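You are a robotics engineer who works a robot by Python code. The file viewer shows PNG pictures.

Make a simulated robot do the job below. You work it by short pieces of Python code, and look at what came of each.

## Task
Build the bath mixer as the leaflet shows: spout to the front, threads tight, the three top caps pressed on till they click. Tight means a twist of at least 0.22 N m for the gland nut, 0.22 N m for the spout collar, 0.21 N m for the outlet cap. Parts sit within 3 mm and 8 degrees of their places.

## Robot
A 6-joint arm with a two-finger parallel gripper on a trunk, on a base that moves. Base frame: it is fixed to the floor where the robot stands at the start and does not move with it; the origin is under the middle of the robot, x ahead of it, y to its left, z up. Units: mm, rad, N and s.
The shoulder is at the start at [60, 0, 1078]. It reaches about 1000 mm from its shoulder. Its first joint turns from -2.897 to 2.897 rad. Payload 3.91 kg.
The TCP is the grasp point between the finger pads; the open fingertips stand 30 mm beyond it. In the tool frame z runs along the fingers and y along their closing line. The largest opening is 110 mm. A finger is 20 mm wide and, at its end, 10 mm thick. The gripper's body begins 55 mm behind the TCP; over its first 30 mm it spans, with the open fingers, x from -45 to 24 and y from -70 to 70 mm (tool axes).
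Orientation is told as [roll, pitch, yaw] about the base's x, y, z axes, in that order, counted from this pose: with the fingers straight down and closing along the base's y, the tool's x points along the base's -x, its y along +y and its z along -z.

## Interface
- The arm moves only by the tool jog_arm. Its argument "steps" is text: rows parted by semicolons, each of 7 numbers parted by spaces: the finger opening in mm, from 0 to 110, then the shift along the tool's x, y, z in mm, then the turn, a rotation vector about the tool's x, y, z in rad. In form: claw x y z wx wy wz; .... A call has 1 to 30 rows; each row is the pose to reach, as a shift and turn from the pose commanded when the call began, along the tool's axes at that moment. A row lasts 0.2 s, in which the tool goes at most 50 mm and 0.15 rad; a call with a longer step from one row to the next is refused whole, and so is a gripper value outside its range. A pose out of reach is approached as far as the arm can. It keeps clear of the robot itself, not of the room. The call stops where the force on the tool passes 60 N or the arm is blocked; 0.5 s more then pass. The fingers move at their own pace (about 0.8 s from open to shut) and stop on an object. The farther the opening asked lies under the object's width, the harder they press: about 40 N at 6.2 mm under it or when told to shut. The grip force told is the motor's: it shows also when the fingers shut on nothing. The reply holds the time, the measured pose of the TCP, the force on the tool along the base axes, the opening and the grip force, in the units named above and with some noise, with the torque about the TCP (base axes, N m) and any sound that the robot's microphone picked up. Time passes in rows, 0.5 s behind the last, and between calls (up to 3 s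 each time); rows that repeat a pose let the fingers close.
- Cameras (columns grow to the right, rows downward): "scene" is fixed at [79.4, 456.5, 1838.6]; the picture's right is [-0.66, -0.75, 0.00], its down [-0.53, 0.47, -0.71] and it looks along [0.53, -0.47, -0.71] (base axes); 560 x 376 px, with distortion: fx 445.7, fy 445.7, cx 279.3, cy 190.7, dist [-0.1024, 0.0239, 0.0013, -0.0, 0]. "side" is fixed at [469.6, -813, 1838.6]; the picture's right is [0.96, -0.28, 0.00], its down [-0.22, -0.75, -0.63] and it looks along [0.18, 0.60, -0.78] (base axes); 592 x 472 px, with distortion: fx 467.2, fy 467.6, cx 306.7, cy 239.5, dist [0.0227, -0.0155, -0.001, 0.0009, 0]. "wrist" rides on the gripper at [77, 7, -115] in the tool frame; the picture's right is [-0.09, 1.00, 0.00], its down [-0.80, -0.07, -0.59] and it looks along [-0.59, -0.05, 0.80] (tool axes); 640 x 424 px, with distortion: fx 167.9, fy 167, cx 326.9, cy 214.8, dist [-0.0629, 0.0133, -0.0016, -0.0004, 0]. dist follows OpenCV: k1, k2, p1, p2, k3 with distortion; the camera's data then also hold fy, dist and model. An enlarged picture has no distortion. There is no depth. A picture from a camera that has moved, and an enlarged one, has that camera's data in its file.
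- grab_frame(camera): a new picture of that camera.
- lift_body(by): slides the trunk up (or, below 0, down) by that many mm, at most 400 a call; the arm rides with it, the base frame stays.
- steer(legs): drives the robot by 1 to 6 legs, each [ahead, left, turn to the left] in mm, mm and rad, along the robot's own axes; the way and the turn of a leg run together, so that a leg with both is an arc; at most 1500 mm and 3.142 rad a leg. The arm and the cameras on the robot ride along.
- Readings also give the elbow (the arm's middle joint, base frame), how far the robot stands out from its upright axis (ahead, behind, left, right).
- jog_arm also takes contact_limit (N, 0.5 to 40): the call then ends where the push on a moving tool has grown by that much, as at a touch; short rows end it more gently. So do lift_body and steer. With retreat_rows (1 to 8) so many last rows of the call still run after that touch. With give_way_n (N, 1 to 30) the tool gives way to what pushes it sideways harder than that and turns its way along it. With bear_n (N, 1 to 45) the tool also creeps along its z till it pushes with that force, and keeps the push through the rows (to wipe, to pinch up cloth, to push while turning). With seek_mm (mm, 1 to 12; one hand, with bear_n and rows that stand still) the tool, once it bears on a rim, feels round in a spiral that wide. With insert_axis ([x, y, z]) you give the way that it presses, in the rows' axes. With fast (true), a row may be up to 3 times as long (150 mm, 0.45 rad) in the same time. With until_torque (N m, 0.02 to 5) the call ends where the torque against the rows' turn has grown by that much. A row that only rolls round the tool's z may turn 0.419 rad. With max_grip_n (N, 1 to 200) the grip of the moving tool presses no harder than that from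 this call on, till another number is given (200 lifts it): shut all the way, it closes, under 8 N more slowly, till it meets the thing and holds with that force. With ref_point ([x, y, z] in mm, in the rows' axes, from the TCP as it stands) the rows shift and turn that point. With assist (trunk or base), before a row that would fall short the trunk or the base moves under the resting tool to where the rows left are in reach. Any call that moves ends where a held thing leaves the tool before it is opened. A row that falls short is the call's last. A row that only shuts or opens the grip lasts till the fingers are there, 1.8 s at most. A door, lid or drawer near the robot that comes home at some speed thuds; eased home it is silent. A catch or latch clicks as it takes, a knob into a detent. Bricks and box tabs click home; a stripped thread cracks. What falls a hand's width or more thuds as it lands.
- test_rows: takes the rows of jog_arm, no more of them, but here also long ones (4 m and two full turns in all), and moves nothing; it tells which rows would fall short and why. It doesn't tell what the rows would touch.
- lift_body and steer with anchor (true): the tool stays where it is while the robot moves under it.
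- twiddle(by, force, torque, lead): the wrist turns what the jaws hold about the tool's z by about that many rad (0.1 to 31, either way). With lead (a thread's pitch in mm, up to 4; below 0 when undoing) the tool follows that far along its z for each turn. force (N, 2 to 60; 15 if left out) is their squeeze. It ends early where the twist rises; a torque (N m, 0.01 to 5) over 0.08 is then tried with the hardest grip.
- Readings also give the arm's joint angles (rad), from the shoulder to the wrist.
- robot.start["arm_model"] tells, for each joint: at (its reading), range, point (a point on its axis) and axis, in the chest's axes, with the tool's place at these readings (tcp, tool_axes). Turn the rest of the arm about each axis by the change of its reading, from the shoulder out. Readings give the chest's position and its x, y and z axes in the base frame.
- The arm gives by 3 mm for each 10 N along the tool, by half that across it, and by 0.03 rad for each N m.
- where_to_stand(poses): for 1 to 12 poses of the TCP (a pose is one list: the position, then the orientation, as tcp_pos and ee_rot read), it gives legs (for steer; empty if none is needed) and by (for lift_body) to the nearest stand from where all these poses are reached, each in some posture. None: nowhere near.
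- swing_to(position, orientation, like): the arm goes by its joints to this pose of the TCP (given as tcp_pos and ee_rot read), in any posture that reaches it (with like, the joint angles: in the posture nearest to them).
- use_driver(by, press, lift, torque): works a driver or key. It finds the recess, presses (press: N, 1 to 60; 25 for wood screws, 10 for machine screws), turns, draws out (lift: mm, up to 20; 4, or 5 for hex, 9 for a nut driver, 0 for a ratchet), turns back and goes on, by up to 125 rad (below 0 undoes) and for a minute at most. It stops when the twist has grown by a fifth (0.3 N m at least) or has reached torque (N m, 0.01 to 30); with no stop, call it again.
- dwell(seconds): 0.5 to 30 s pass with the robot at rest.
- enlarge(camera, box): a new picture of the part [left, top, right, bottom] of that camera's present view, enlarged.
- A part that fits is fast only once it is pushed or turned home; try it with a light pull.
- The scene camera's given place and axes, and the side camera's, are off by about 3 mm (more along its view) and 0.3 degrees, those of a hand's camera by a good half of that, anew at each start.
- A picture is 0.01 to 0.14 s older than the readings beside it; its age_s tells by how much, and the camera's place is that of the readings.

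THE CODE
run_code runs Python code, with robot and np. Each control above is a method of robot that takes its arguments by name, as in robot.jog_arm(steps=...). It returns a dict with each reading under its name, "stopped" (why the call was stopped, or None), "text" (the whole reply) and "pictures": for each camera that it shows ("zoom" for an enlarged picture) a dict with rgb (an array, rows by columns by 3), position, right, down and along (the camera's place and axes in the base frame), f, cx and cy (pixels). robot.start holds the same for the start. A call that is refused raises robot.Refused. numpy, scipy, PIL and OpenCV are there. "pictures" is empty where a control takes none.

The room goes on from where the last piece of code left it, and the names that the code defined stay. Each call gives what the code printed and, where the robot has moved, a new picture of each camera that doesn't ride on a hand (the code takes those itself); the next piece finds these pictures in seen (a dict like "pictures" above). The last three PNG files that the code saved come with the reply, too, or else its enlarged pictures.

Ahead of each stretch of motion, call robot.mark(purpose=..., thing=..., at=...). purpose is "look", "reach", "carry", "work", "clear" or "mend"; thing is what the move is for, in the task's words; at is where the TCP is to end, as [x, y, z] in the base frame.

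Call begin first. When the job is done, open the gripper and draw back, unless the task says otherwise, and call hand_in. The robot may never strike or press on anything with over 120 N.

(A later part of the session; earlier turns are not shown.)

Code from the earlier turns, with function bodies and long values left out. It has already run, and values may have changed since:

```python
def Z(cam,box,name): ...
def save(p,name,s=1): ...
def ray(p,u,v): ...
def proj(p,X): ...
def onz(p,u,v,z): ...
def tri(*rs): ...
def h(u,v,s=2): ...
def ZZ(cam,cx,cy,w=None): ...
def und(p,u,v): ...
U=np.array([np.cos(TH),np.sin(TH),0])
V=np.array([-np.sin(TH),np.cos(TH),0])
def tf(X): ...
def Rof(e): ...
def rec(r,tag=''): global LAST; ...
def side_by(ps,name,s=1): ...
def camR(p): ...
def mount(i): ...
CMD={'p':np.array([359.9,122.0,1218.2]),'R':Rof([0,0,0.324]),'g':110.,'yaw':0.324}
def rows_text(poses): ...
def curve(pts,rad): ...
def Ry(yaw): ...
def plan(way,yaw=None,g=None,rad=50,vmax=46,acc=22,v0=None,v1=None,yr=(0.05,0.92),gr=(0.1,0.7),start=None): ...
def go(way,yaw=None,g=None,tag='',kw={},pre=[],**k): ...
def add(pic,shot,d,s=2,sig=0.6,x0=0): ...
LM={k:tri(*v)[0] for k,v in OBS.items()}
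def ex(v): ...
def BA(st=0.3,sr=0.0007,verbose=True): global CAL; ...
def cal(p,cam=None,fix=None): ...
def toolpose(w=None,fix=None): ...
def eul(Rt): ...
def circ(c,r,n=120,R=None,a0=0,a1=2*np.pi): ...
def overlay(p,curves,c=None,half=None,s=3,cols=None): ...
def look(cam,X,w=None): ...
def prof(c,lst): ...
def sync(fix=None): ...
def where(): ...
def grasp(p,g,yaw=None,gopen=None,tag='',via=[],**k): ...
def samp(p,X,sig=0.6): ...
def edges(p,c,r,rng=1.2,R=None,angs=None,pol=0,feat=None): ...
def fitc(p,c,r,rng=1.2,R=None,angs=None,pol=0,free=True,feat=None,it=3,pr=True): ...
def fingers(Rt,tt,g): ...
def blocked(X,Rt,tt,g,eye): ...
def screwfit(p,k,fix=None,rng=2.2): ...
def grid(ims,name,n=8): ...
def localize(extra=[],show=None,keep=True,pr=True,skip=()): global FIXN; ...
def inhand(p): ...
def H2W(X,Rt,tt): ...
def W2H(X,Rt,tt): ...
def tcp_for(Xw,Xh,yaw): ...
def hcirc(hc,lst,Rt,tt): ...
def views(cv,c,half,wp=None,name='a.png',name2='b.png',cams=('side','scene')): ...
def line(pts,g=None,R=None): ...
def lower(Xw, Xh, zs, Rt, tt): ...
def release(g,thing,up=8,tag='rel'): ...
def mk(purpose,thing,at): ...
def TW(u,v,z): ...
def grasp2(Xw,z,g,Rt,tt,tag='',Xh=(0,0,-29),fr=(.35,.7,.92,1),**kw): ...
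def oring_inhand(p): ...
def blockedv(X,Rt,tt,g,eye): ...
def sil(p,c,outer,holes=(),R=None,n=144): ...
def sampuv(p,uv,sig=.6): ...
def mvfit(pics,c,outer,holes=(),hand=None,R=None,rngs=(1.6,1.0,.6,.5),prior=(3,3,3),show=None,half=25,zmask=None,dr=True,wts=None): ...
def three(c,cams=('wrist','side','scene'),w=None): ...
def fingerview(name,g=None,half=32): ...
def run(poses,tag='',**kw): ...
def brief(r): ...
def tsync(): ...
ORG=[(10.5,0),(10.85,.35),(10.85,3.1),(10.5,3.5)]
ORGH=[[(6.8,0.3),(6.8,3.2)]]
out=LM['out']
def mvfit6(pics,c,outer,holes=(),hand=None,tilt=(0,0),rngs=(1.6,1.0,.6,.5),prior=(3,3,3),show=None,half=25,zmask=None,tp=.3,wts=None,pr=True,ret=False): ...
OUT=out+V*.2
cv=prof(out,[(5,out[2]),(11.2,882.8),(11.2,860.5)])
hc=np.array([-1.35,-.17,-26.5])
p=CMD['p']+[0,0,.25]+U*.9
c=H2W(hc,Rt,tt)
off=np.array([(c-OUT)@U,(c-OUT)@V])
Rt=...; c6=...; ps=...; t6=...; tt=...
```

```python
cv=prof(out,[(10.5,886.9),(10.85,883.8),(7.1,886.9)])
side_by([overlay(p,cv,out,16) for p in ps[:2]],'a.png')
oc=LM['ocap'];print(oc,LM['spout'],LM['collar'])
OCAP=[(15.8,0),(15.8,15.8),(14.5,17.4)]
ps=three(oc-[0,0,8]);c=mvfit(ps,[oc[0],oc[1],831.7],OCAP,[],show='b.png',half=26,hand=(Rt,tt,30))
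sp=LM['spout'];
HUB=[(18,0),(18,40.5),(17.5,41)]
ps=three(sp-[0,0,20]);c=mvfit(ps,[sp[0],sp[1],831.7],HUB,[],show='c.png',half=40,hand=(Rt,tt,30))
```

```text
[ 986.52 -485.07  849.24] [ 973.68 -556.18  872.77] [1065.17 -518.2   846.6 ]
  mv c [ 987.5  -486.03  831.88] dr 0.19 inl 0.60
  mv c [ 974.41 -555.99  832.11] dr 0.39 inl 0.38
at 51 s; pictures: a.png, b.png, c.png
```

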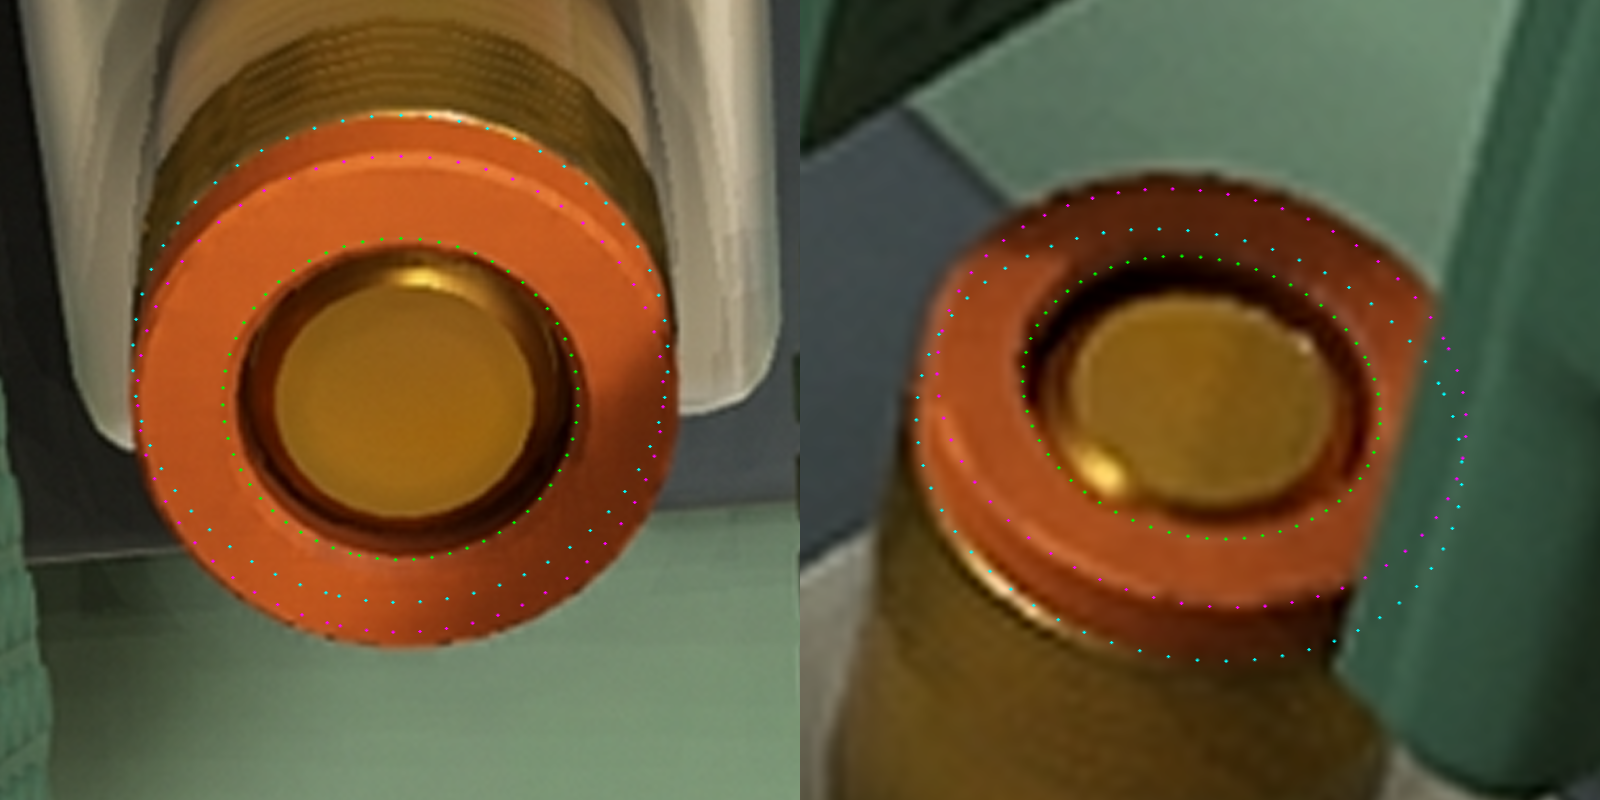

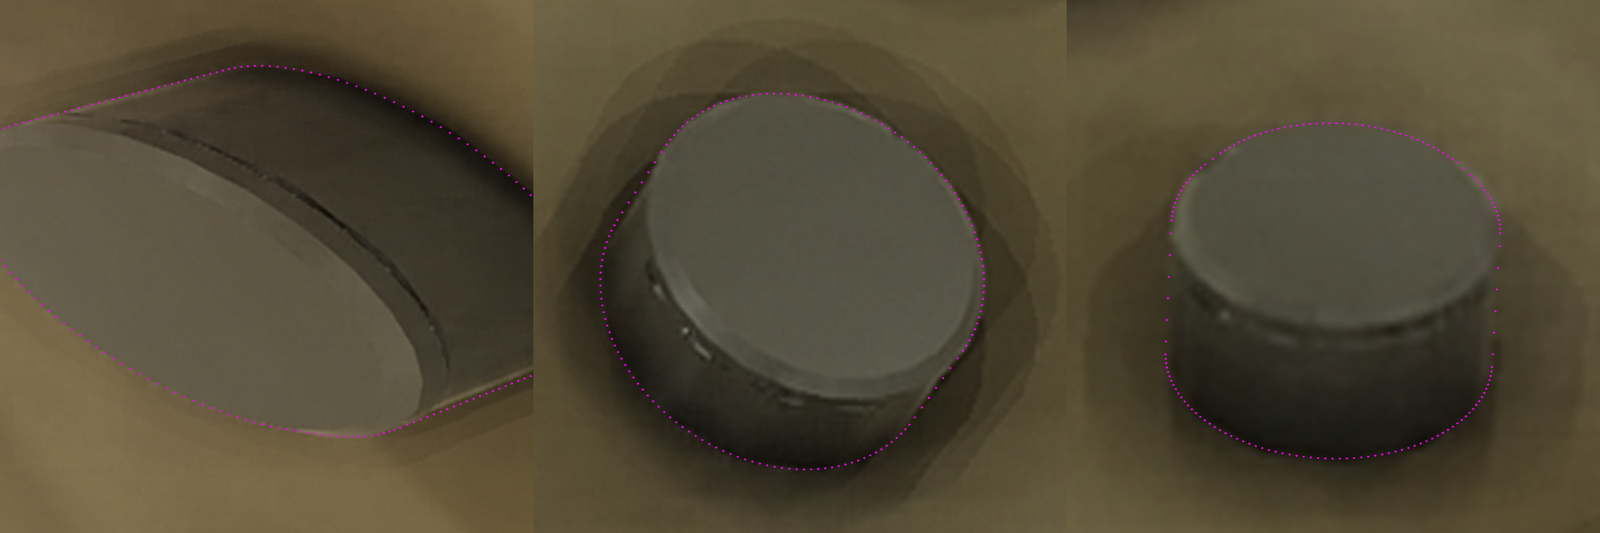

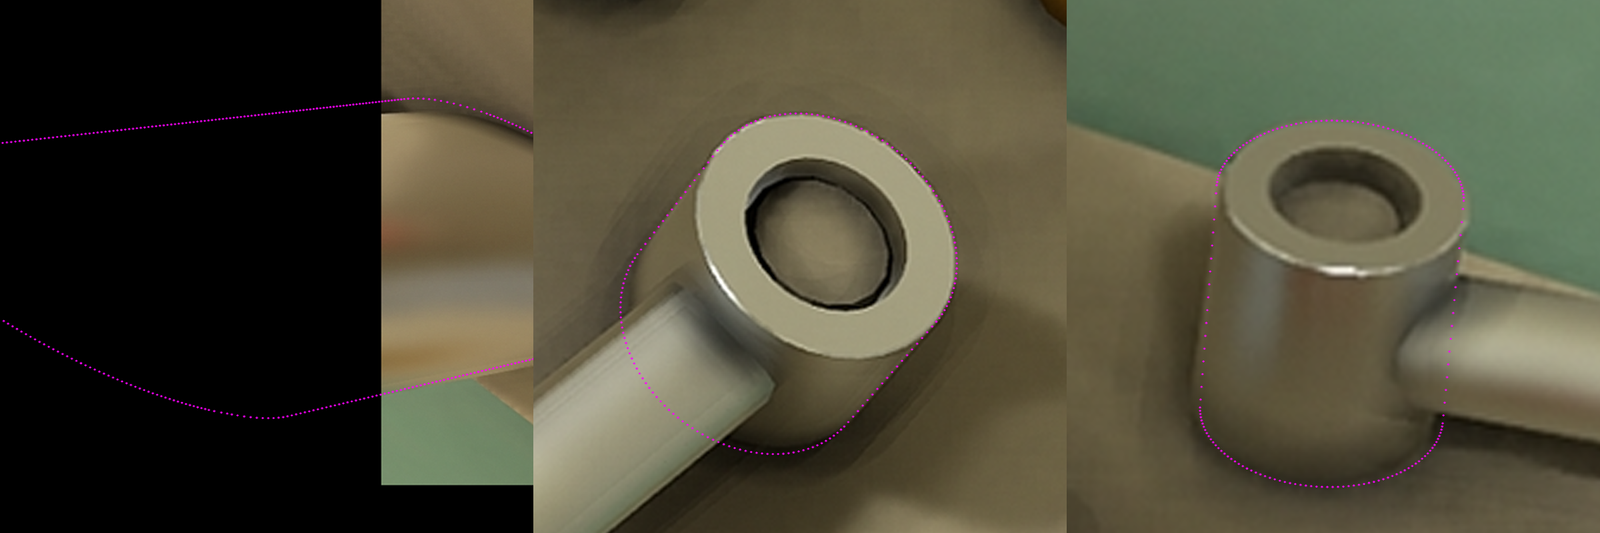

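```python
OCAP=[(15.8,0),(15.8,15.8),(14.5,17.4)]
c=np.array([987.2,-485.8,831.7]);tsync()
mk('reach','outlet cap',[c[0],c[1],865])
p=CMD['p']
r=go([[p[0],p[1],942],[c[0],c[1],935],[c[0],c[1],886]],yaw=0.33+1.35,g=44,rad=[18,40],v1=8,yr=(.03,.93),tag='hov_ocap')
Rt,tt=localize()
ps=three(c+[0,0,9]);c=mvfit(ps,c,OCAP,[],show='a.png',hand=(Rt,tt,44),half=28)
cT=c
fingerview('b.png',half=32)
```

```text
rows 14
t 54.1 | tcp_pos [988.7, -485.9, 887.8] | ee_rot [-0.003, 0.0, 1.68] | wrist_force [-0.1, 0.4, 0.2] | moment [0.0, 0.02, 0.01] | grip_width 43.9 | finger_force 0.0 | J 0.464 -1.82
loc ['R3', 'R1'] res [0. 0. 0. 0.] fix [-0.43  0.19 -0.04 -0.34  0.98  0.05]
true TCP [ 987.62 -486.24  885.83] eul [  -1.5   -0.4 1679.2] err vs cmd [ 0.42 -0.44 -0.17]
  mv c [ 987.76 -486.23  831.67] dr 0.00 inl 0.59
at 54 s; pictures: scene, side, a.png, b.png
```

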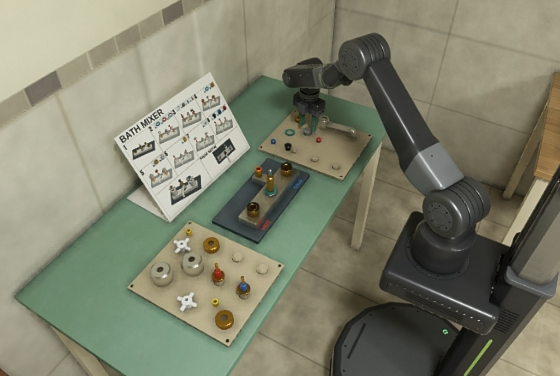

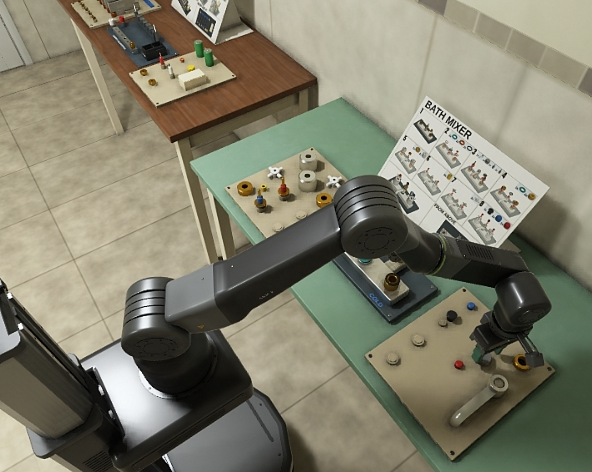

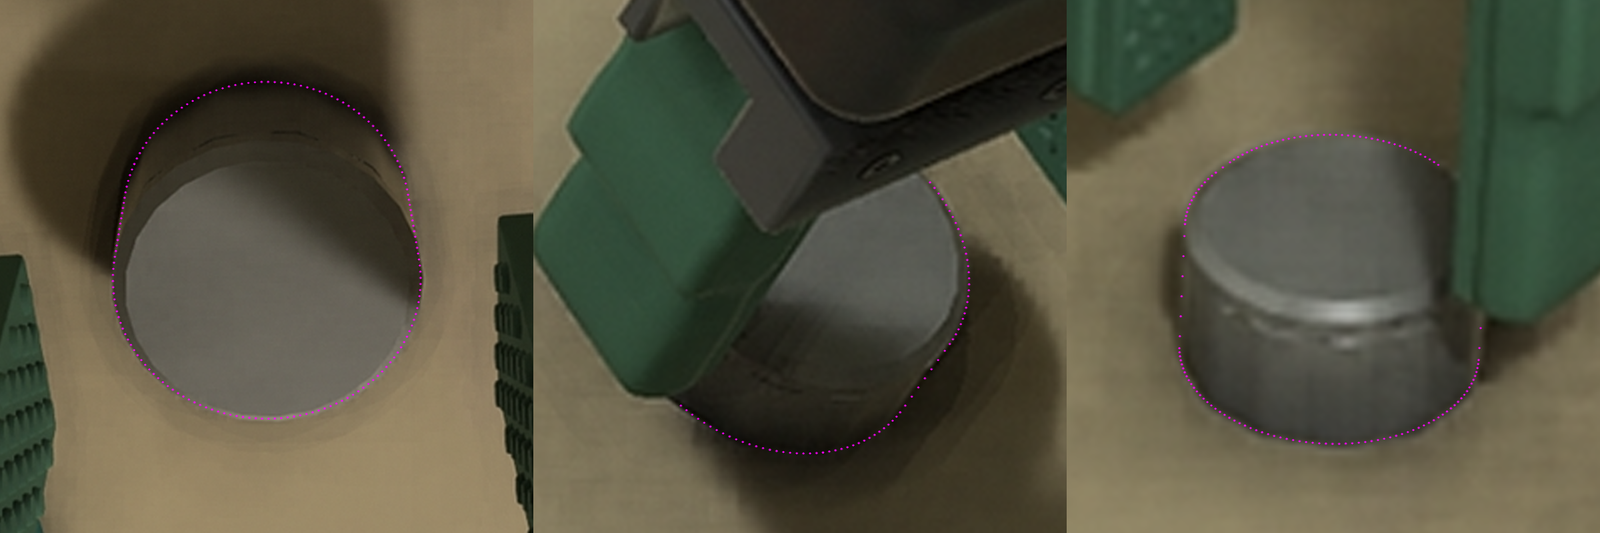

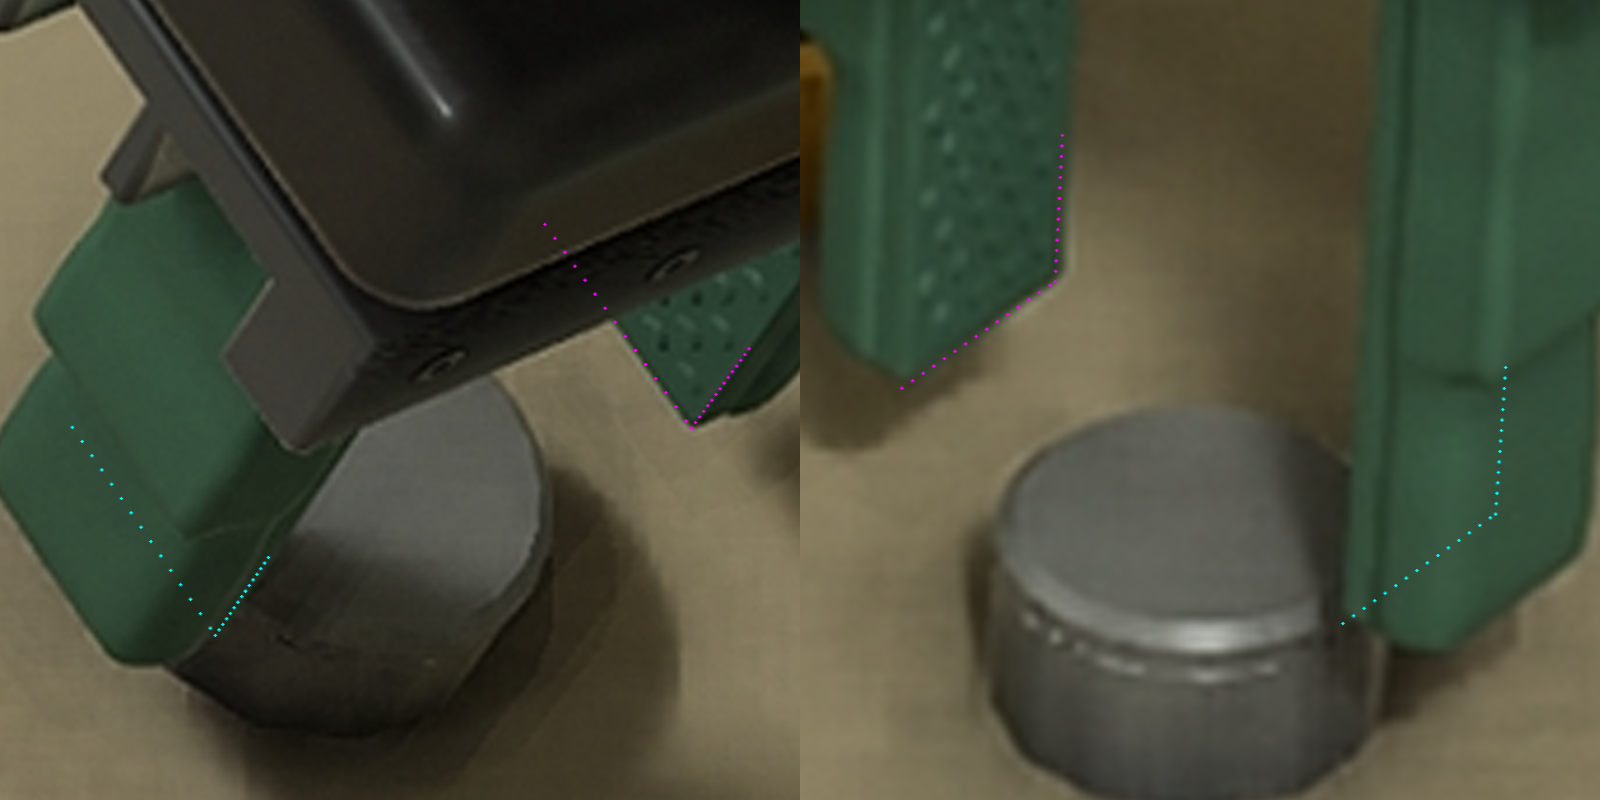

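```python
tsync()
r=grasp2(cT,864.8,27.5,Rt,tt,'grasp_ocap',fr=(.25,.55,.8,.95,1))
Rt,tt=localize()
ps=three(cT+[0,0,9]);c=mvfit(ps,cT,OCAP,[],show='c.png',hand=(Rt,tt,r['grip_width']),half=28,prior=(3,3,.5));hc=W2H(c,Rt,tt);print(hc)
assert 28<r['grip_width']<33 and r['finger_force']>8
tsync();YW=0.33+2.75
tgt=tcp_for([out[0],out[1],891],hc,YW)
mk('carry','outlet cap',[tgt[0],tgt[1],912])
p=CMD['p']
r=go([[p[0],p[1],950],[tgt[0],tgt[1],950],tgt],yaw=YW,rad=[70,18],v0=12,v1=7,yr=(.05,.93),tag='ocap_out')
Rt,tt=localize()
ps=three(H2W(hc,Rt,tt));c6,t6=mvfit6(ps,H2W(hc,Rt,tt),OCAP,[],hand=(Rt,tt,r['grip_width']),half=30,tp=.02,prior=(3,3,1));print(W2H(c6,Rt,tt))
cv=prof(c6,[(15.8,c6[2]),(14.5,c6[2]+17.4)])+prof(out,[(10.85,883.8),(11.2,860.5)])
views(cv,c6+[0,0,-3],30,name='a.png',name2='b.png')
```

```text
xy corr [ 0.1 -0. ]
t 56.2 | tcp_pos [988.3, -484.3, 866.6] | ee_rot [-0.001, 0.0, 1.68] | wrist_force [-0.6, -0.1, 0.3] | moment [0.01, -0.01, 0.02] | grip_width 31.2 | finger_force 23.9 | J 0.463 -1.819
loc ['R3', 'R1'] res [ 0.1 -0.1  0.1  0.2] fix [-0.9  -0.98  0.43 -0.12  1.48  2.86]
true TCP [ 986.32 -485.1   866.2 ] eul [   2.2   -0.9 1677.9] err vs cmd [-1.4   1.14  1.4 ]
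  mv c [ 986.43 -485.16  833.2 ] dr 0.08 inl 0.51
[ -0.1   -0.18 -33.  ]
rows 15
t 59.6 | tcp_pos [909.1, -190.1, 923.8] | ee_rot [-0.001, -0.001, 3.083] | wrist_force [-0.5, 1.3, -0.6] | moment [0.02, 0.01, 0.0] | grip_width 31.1 | finger_force 23.3 | J -0.016 -2.745
  rej scrCF [4.76 0.53 1.1 ]
loc ['scrCB', 'scrHB', 'L3', 'L2'] res [ 0.2 -0.  -0.6 -0.1  0.6 -0.1 -0.   0.2] fix [ 0.1  -1.66  0.07 -0.19  2.64  0.14]
true TCP [ 909.82 -190.17  922.7 ] eul [  -2.2   -1.2 3083.5] err vs cmd [ 0.78 -0.32 -1.3 ]
  mv6 c [ 910.09 -190.32  890.33] tilt about U,V deg [-4.  -3.8] inl 0.59 score 0.498
[ -0.32   0.21 -32.36]
at 60 s; pictures: scene, side, c.png, a.png, b.png
```

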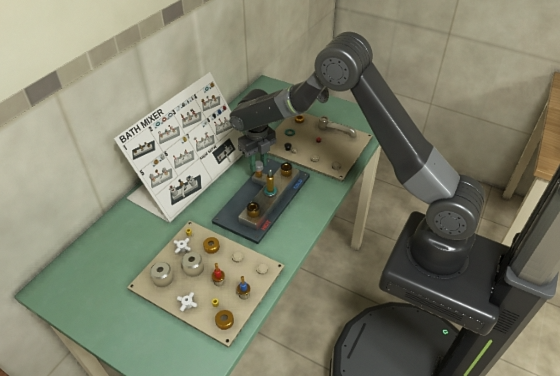

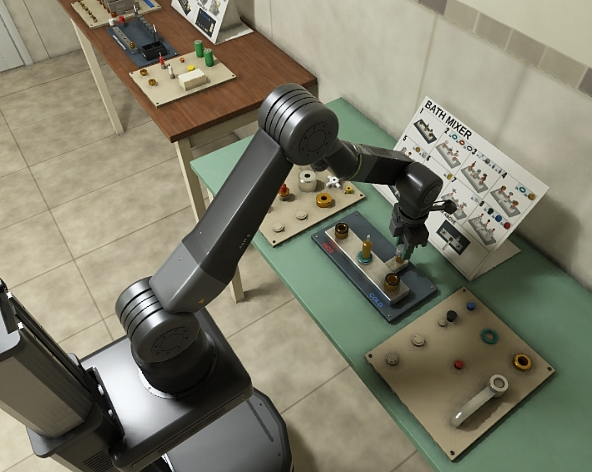

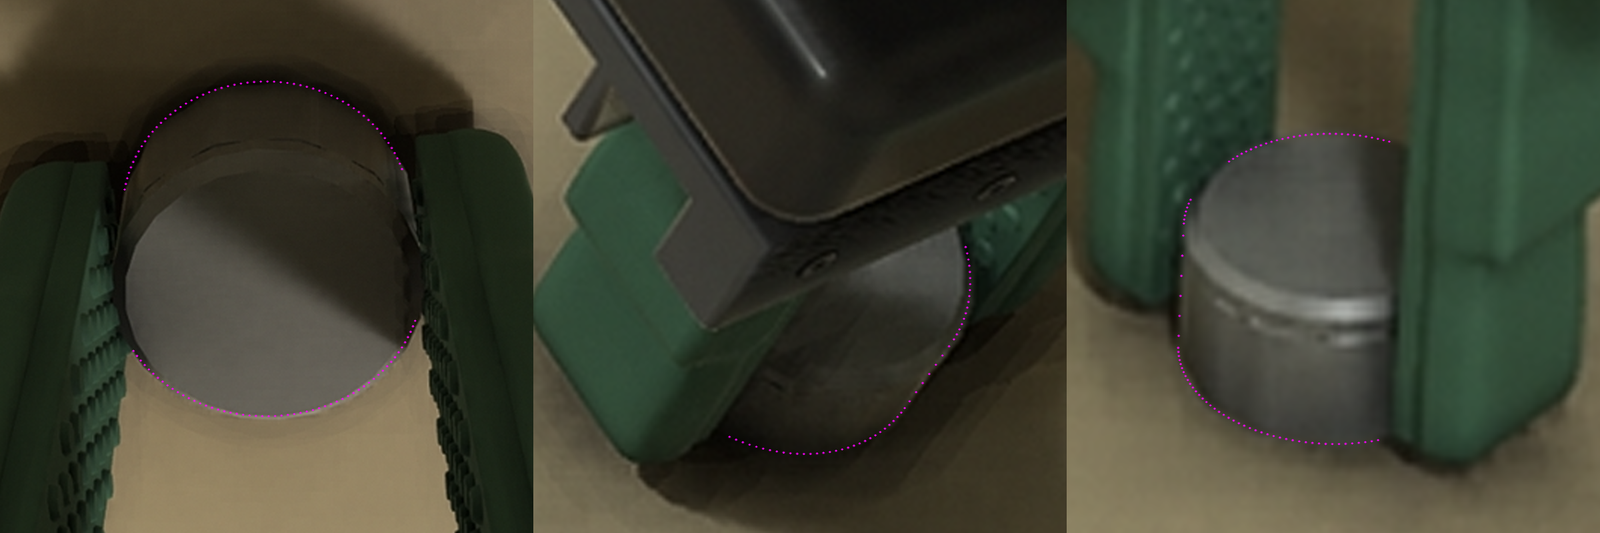

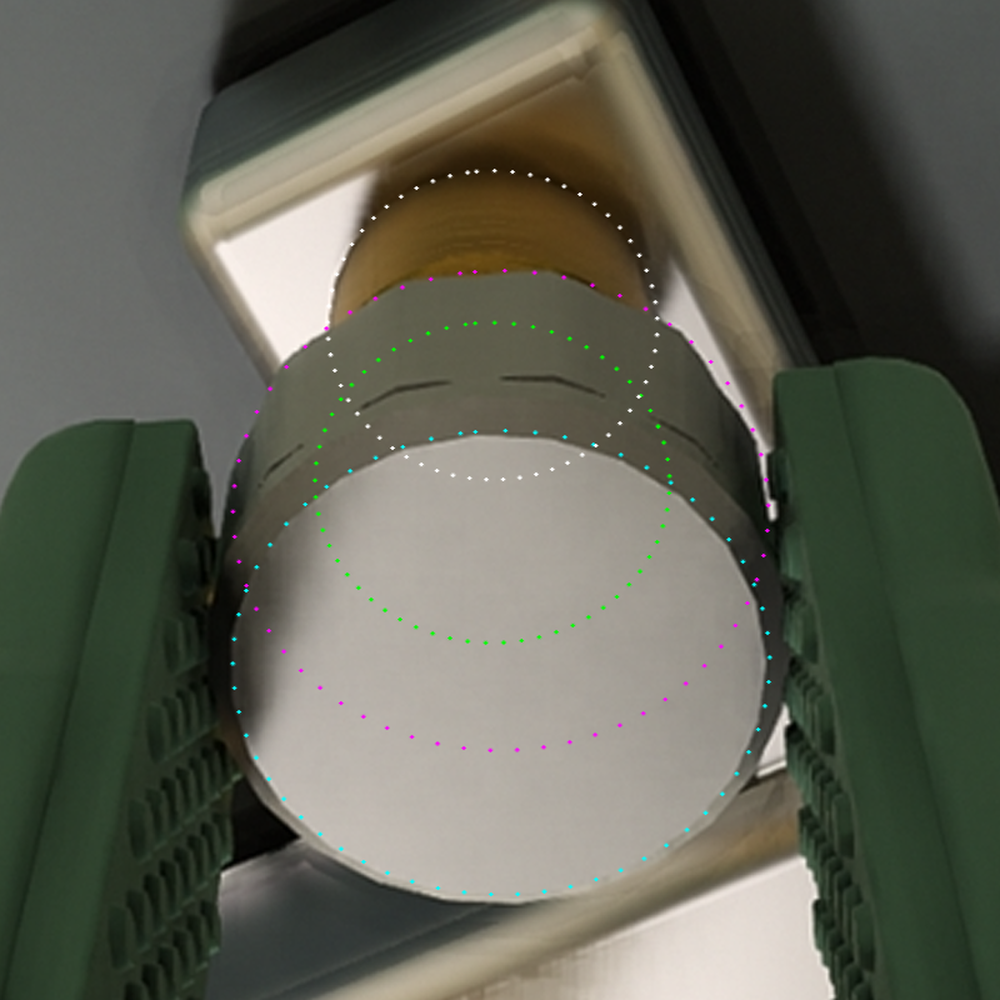

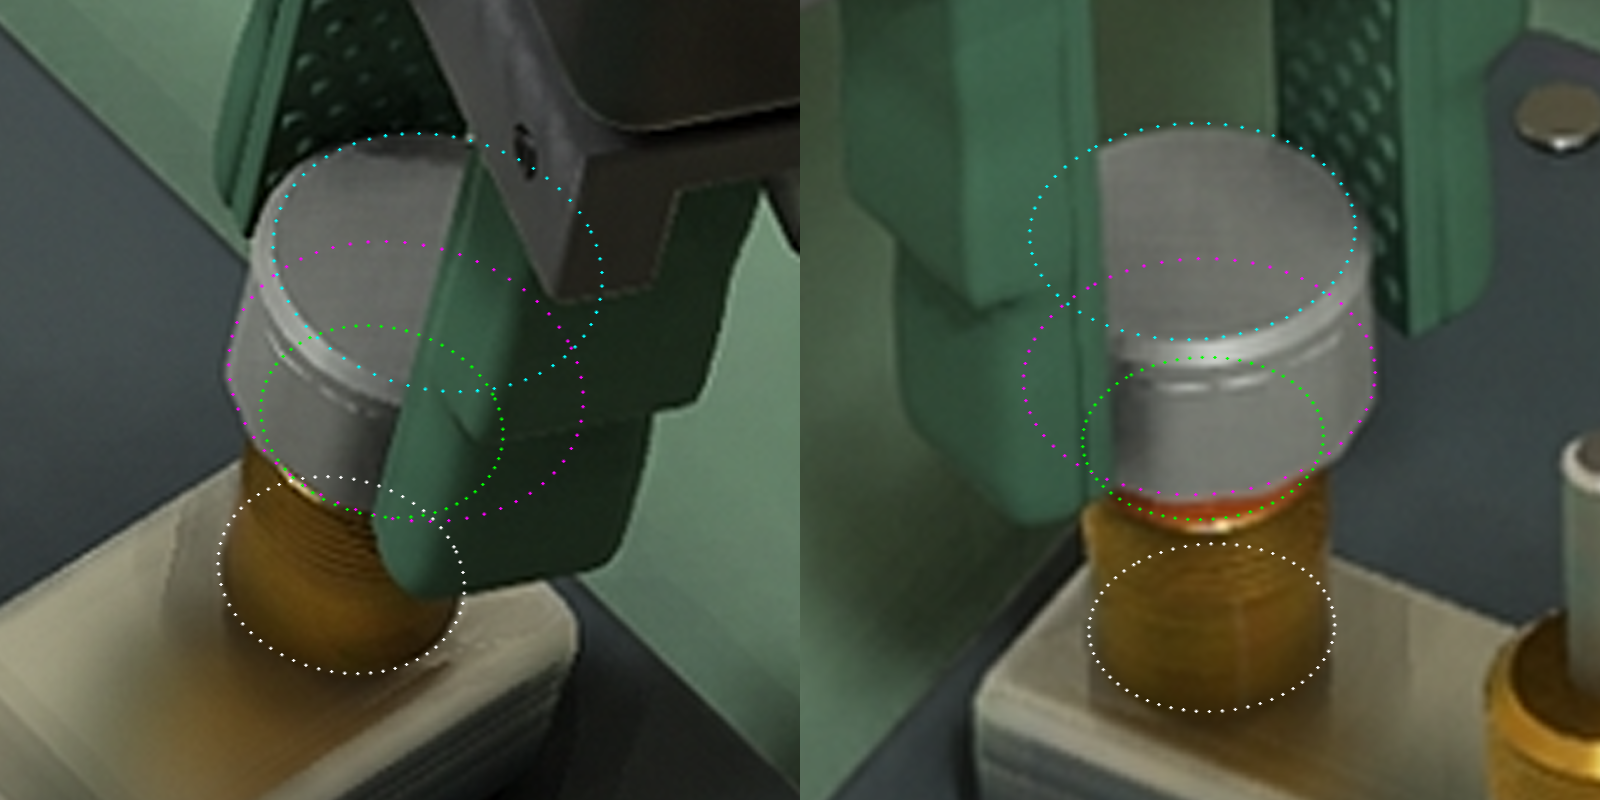

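```python
tsync();hc=np.array([-.15,0,-32.7])
r=run(lower(out,hc,[921.8,920,918,916,914,912,910.5,909,907.5,906],Rt,tt),'ocap_set',contact_limit=5)
Rt,tt=localize()
c=H2W(hc,Rt,tt);print(c,c-out)
cv=prof(c,[(15.8,c[2]),(14.5,c[2]+17.4)])+prof(out,[(10.85,883.8),(11.2,860.5)])
views(cv,c+[0,0,3],30,name='a.png',name2='b.png')
```

```text
xy corr [-0.78  0.43]
t 62.0 | tcp_pos [909.9, -189.6, 912.4] | ee_rot [-0.002, -0.001, 3.083] | wrist_force [-1.3, 1.4, -0.7] | moment [0.04, -0.01, 0.02] | grip_width 31.2 | finger_force 23.7 | J -0.017 -2.744
   >> stopped in row 9: the force on the tool changed by as much as was asked; the commanded pose now lies on the row's line, as far along as the tool got
loc ['scrCB', 'scrHB', 'L3', 'L2'] res [ 0.   0.2 -0.5 -0.4  0.3 -0.2  0.1  0.3] fix [-0.6  -0.02 -1.31 -0.26  1.48  0.63]
true TCP [ 909.11 -189.59  912.55] eul [  -2.9   -1.5 3082.8] err vs cmd [0.07 0.15 5.05]
[ 909.21 -189.51  879.85] [ 0.06  0.17 -6.82]
at 62 s; pictures: scene, side, a.png, b.png
```

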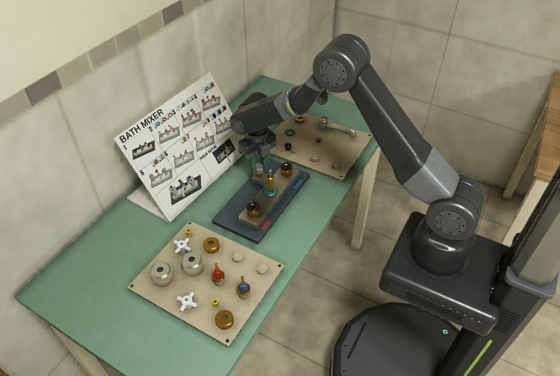

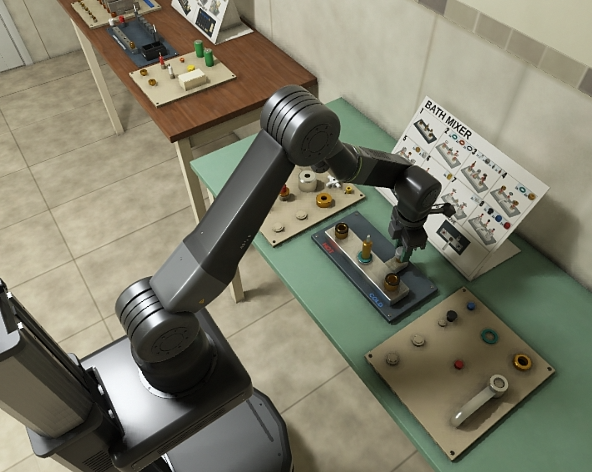

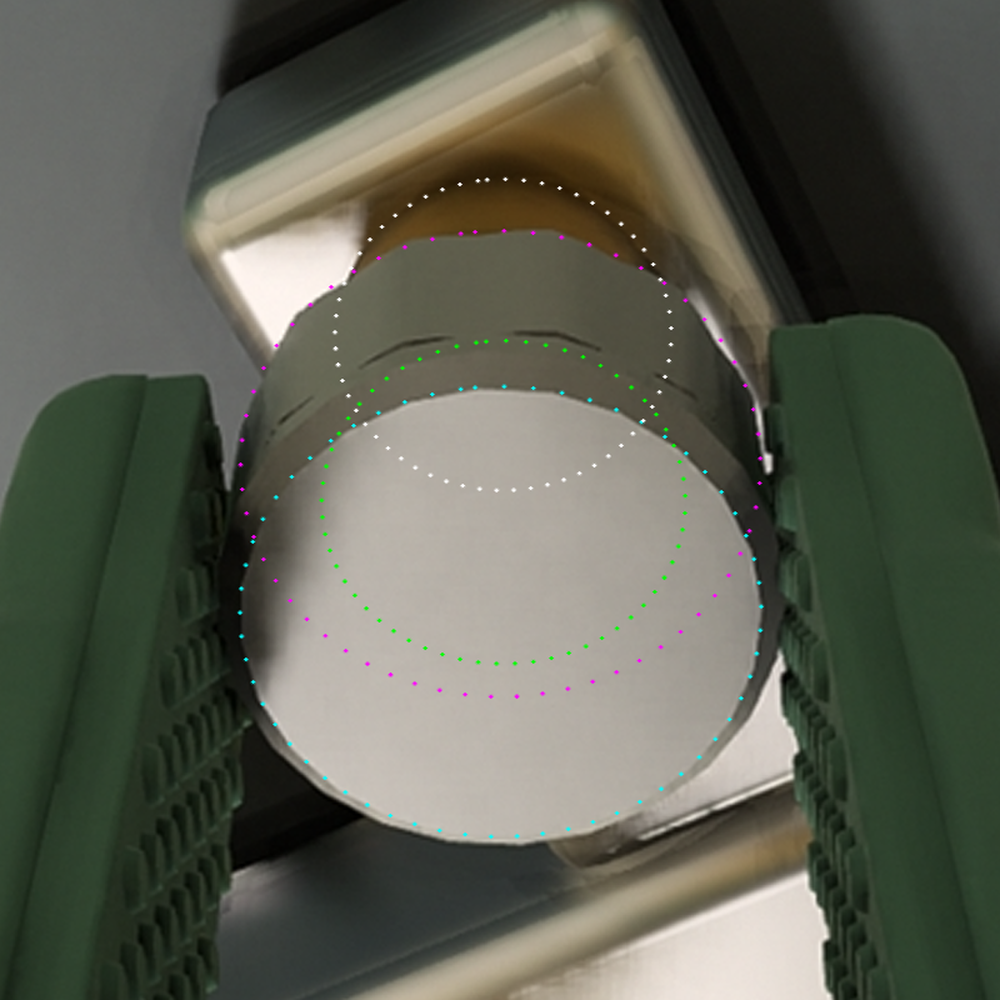

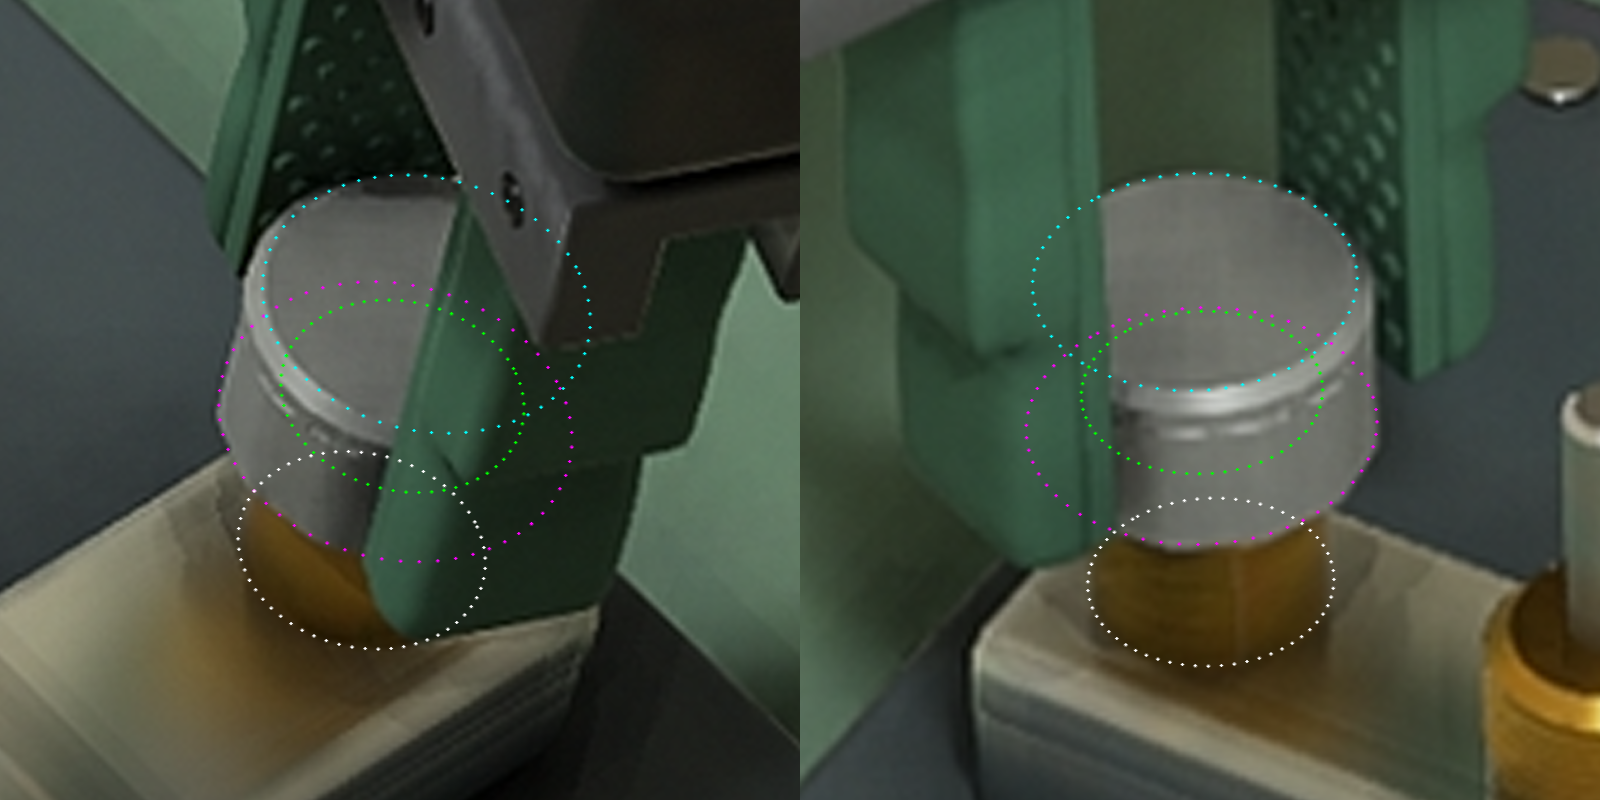

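```python
def allow(r=None):
    r=r or LAST
    for k,v in r.items():
        if k.startswith('joints allow'): return v
    import re
    m=re.search(r"tool's z of: \[([-\d.]+), ([-\d.]+)\]",r['text']);return [float(m.group(1)),float(m.group(2))]
def turn(steps,tag='',pre=[],g=None,**kw):
    a=np.cumsum(steps);y0=CMD['yaw']
    ps=pre+[(CMD['g'] if g is None else g,CMD['p'].copy(),Ry(y0-x)) for x in a]
    r=run(ps,tag,**kw);CMD['yaw']=y0-a[-1]
    if r['stopped']:
        Rt,tt=toolpose();y=.5*(eul(Rt)[2]+r['ee_rot'][2]) if abs(eul(Rt)[2]-r['ee_rot'][2])<1 else eul(Rt)[2]
        yj=Y_J0-(r['joint angles'][0]+r['joint angles'][-1])
        y=y+2*np.pi*round((yj-y)/(2*np.pi));CMD['yaw']=y+.001;CMD['R']=Ry(CMD['yaw'])
    print('turned %.2f  yaw %.3f'%(y0-CMD['yaw'],CMD['yaw']),'allow',allow(r))
    return r
Y_J0=0.323
tsync();print(allow(),CMD['yaw'])
mk('work','outlet cap',CMD['p']-[0,0,5])
r=turn([0,.15,.3]+[.36]*10+[.3,.25,.2,.2,.2,.18,.12],'ocap_turn1',bear_n=6,until_torque=.15)
Rt,tt=localize()
c=H2W(hc,Rt,tt);print(c,c-out)
ps=three(c+[0,0,8]);c=mvfit(ps,c,OCAP,[],show='a.png',hand=(Rt,tt,r['grip_width']),half=28);print(W2H(c,Rt,tt))
```

```text
[5.76, -0.175] 3.08
t 66.3 | tcp_pos [909.5, -189.4, 910.9] | ee_rot [0.0, 0.0, -2.418] | wrist_force [0.3, 0.1, 6.3] | moment [0.0, 0.04, 0.02] | grip_width 31.2 | finger_force 23.2 | J -0.017 2.759
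turned 5.50  yaw -2.420 allow [0.175, -5.76]
  rej scrHF [3.78 0.6  0.65]
  rej L4 [5.21 0.52 1.93]
loc ['scrCB', 'R2', 'scrHB', 'R3'] res [ 0.6 -0.3 -0.7  1.8 -0.1 -0.1  0.3 -0.7] fix [-1.02 -1.75  0.58 -2.36  2.28 -2.98]
true TCP [ 909.24 -189.68  911.19] eul [   -2.7    -2.2 -2415.7] err vs cmd [ 0.14 -0.08 -1.36]
[ 909.24 -189.56  878.49] [ 0.09  0.11 -8.18]
  mv c [ 909.15 -189.72  878.47] dr 0.17 inl 0.70
[  0.03   0.06 -32.72]
at 66 s; pictures: scene, side, a.png
```

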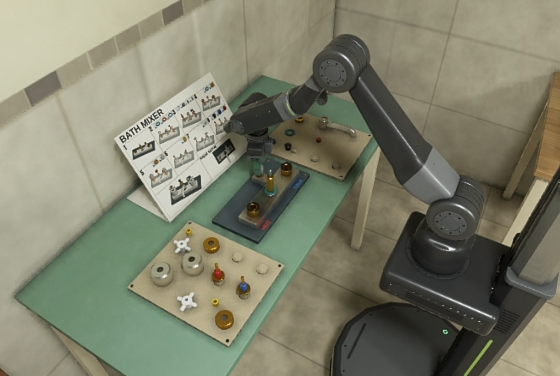

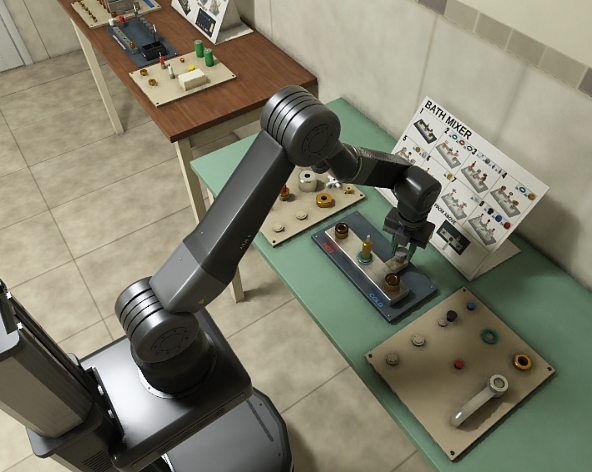

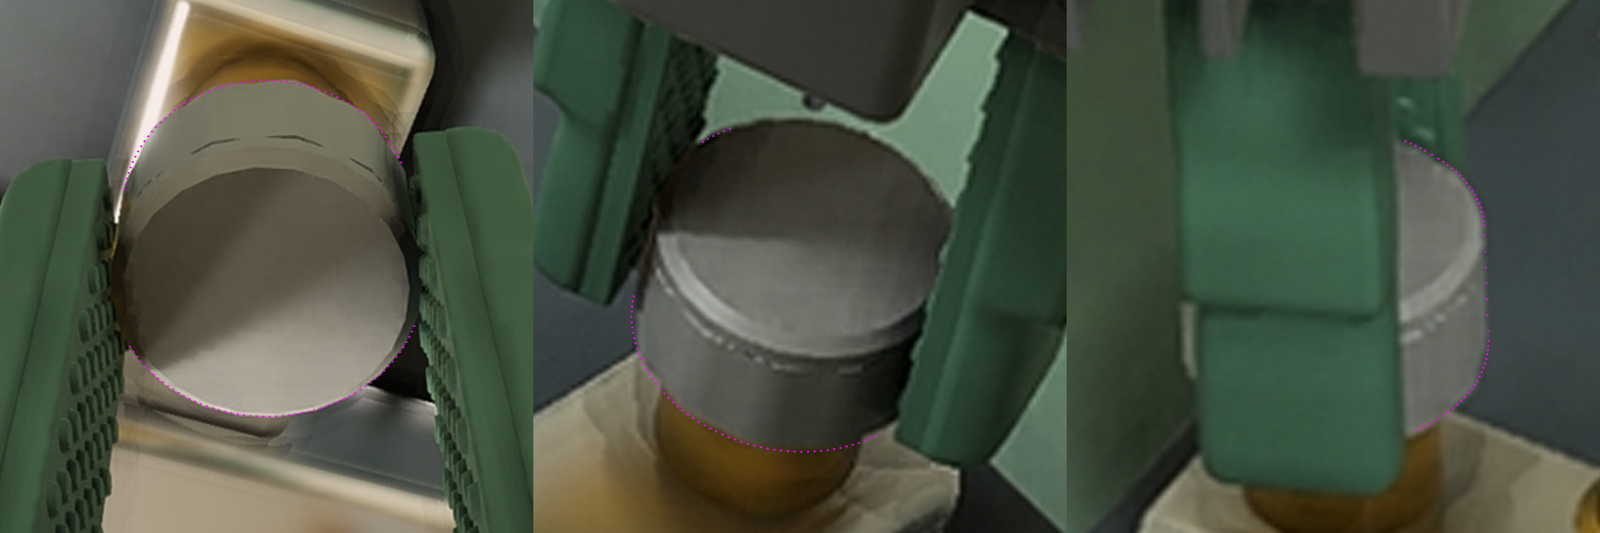

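```python
def rewind(a,gopen,gclose,tag='rewind',dz=0):
    n=int(np.ceil((a-.5)/.41));steps=[.25]+[(a-.5)/n]*n+[.25]
    y0=CMD['yaw'];p=CMD['p']+[0,0,dz]
    ps=[(gopen,CMD['p'].copy(),CMD['R'])]
    if dz: ps.append((gopen,p,CMD['R']))
    ps+=[(gopen,p,Ry(y0+x)) for x in np.cumsum(steps)]
    ps+=[ps[-1],(gclose,p,Ry(y0+a))]
    r=run(ps,tag);CMD['yaw']=y0+a;return r
def stroke(a,rate=.36):
    n=int(np.ceil((a-.6)/rate));return [.15]+[(a-.6)/n]*n+[.28,.17]
tsync()
r=rewind(5.236,40,29.2,dz=1.5)
Rt,tt=localize();tsync()
r=turn(stroke(5.236,.33),'ocap_turn2',bear_n=3,until_torque=.12)
Rt,tt=localize()
ps=three(c+[0,0,8]);c=mvfit(ps,c-[0,0,1],OCAP,[],show='a.png',hand=(Rt,tt,r['grip_width']),half=28);print(W2H(c,Rt,tt))
```

```text
t 71.3 | tcp_pos [910.0, -189.7, 909.6] | ee_rot [-0.002, 0.004, 2.815] | wrist_force [1.9, 0.9, -0.5] | moment [0.04, -0.05, 0.05] | grip_width 31.3 | finger_force 9.1 | J -0.017 -2.475
   >> mean force: [0.44, 0.58, -0.17]
  rej L2 [4.65 0.43 2.06]
loc ['scrCB', 'scrCF', 'R1', 'L3'] res [-0.3 -0.2  1.3  0.6 -0.7 -0.2  0.2 -0.2] fix [-0.39 -0.92 -0.88  1.61  1.57  1.04]
true TCP [ 908.9  -189.64  909.82] eul [  -4.2    3.4 2814.6] err vs cmd [-0.34  0.04 -2.87]
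t 75.3 | tcp_pos [910.3, -189.8, 908.5] | ee_rot [0.001, -0.002, -2.415] | wrist_force [2.4, 3.1, 2.8] | moment [0.02, 0.0, 0.01] | grip_width 31.6 | finger_force 10.9 | J -0.017 2.756
turned 5.24  yaw -2.420 allow [0.175, -5.76]
  rej scrHF [4.13 0.45 0.58]
  rej L4 [5.26 0.47 2.06]
loc ['scrCB', 'R2', 'scrHB', 'R3'] res [ 0.1 -0.1 -0.6  1.5  0.1 -0.3  0.4 -0.9] fix [-0.71  0.41 -1.2  -0.43  0.72 -1.52]
true TCP [ 909.29 -189.67  908.44] eul [   -1.6    -2.6 -2413.7] err vs cmd [ 0.39 -0.03 -1.38]
  mv c [ 909.13 -189.74  877.21] dr 0.17 inl 0.70
[  0.08  -0.01 -31.23]
at 75 s; pictures: scene, side, a.png
```

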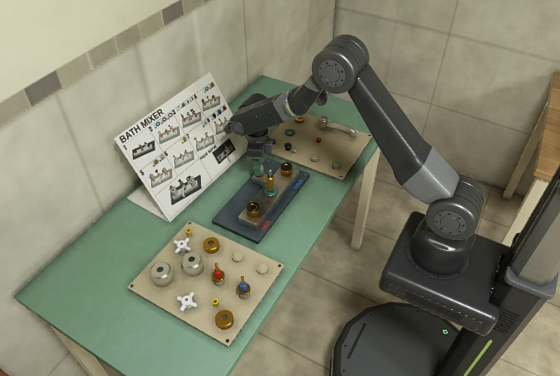

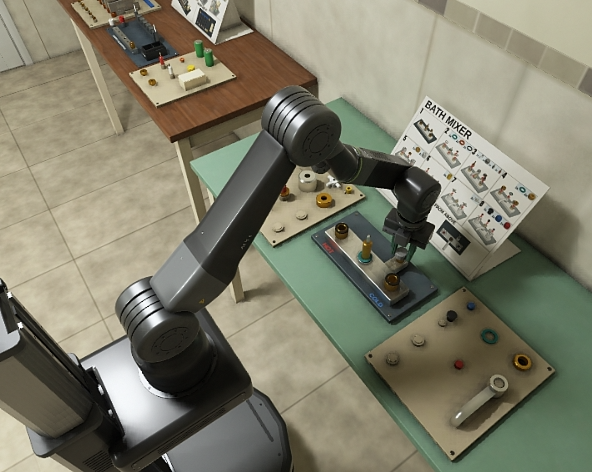

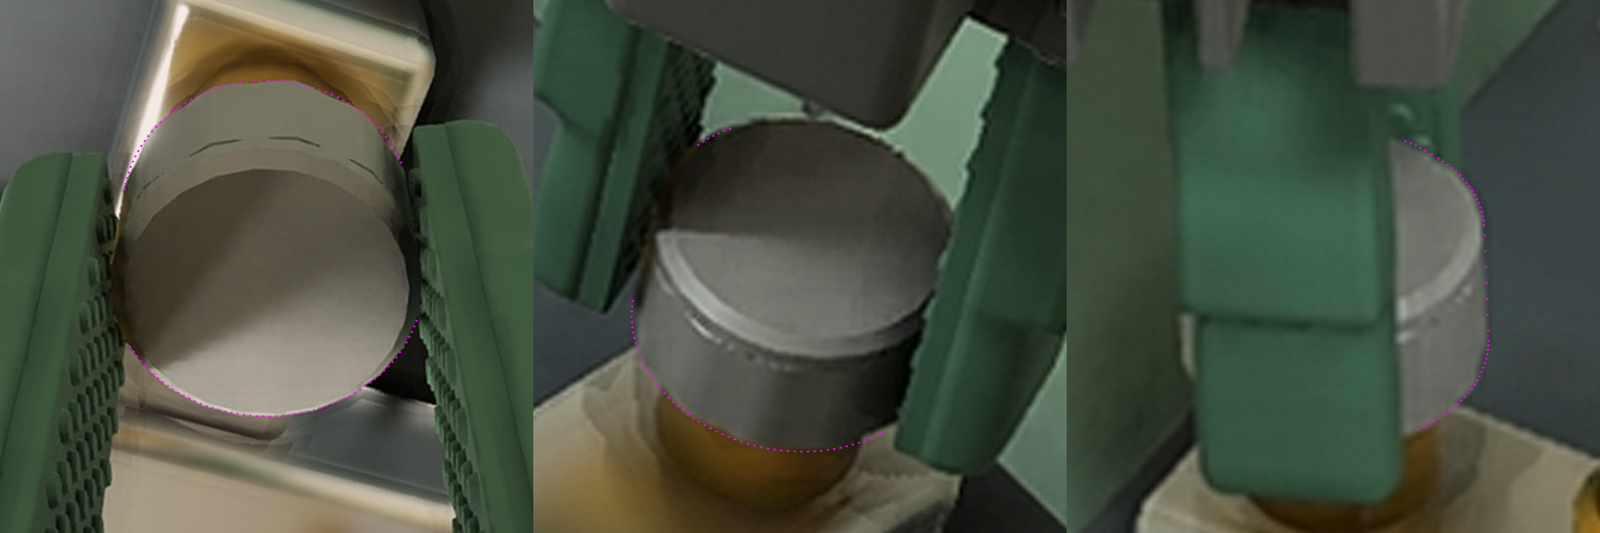

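```python
tsync()
r=rewind(5.236,40,29.2,dz=1.8)
Rt,tt=localize();tsync()
r=turn(stroke(5.236,.33),'ocap_turn3',bear_n=3,until_torque=.12)
Rt,tt=localize()
ps=three(c+[0,0,8]);c=mvfit(ps,c-[0,0,1],OCAP,[],show='a.png',hand=(Rt,tt,r['grip_width']),half=28);print(W2H(c,Rt,tt))
```

```text
t 81.1 | tcp_pos [909.9, -189.9, 908.7] | ee_rot [-0.001, 0.003, 2.821] | wrist_force [0.8, 3.1, 0.0] | moment [0.02, -0.05, -0.04] | grip_width 31.5 | finger_force 15.5 | J -0.017 -2.48
   >> mean force: [0.51, 1.05, -0.03]
loc ['scrCB', 'scrCF', 'R1', 'L3', 'L2'] res [-0.4 -0.1  1.1  0.4 -0.5 -0.3  0.4 -0.1 -0.2  0.1] fix [-0.97 -0.7  -0.26 -0.84  1.3  -1.2 ]
true TCP [ 908.68 -189.65  908.51] eul [  -5.     2.4 2819.6] err vs cmd [-0.61  0.02 -1.73]
t 85.2 | tcp_pos [909.4, -189.2, 908.7] | ee_rot [-0.001, 0.0, -2.413] | wrist_force [0.3, 3.2, 2.2] | moment [0.09, -0.08, 0.0] | grip_width 31.5 | finger_force 15.1 | J -0.017 2.754
turned 5.24  yaw -2.420 allow [0.175, -5.76]
  rej scrHF [4.34 0.43 0.67]
  rej L4 [5.29 0.5  2.08]
loc ['scrCB', 'R2', 'scrHB', 'R3'] res [ 0.  -0.3 -0.4  1.5  0.1 -0.3  0.3 -0.6] fix [-0.46 -0.03 -1.   -0.46  0.77 -0.02]
true TCP [ 909.14 -189.87  907.3 ] eul [   -2.9    -2.  -2414.9] err vs cmd [ 0.45 -0.22 -1.21]
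  mv c [ 909.17 -189.84  875.99] dr 0.19 inl 0.63
[ -0.11   0.09 -31.31]
at 85 s; pictures: scene, side, a.png
```

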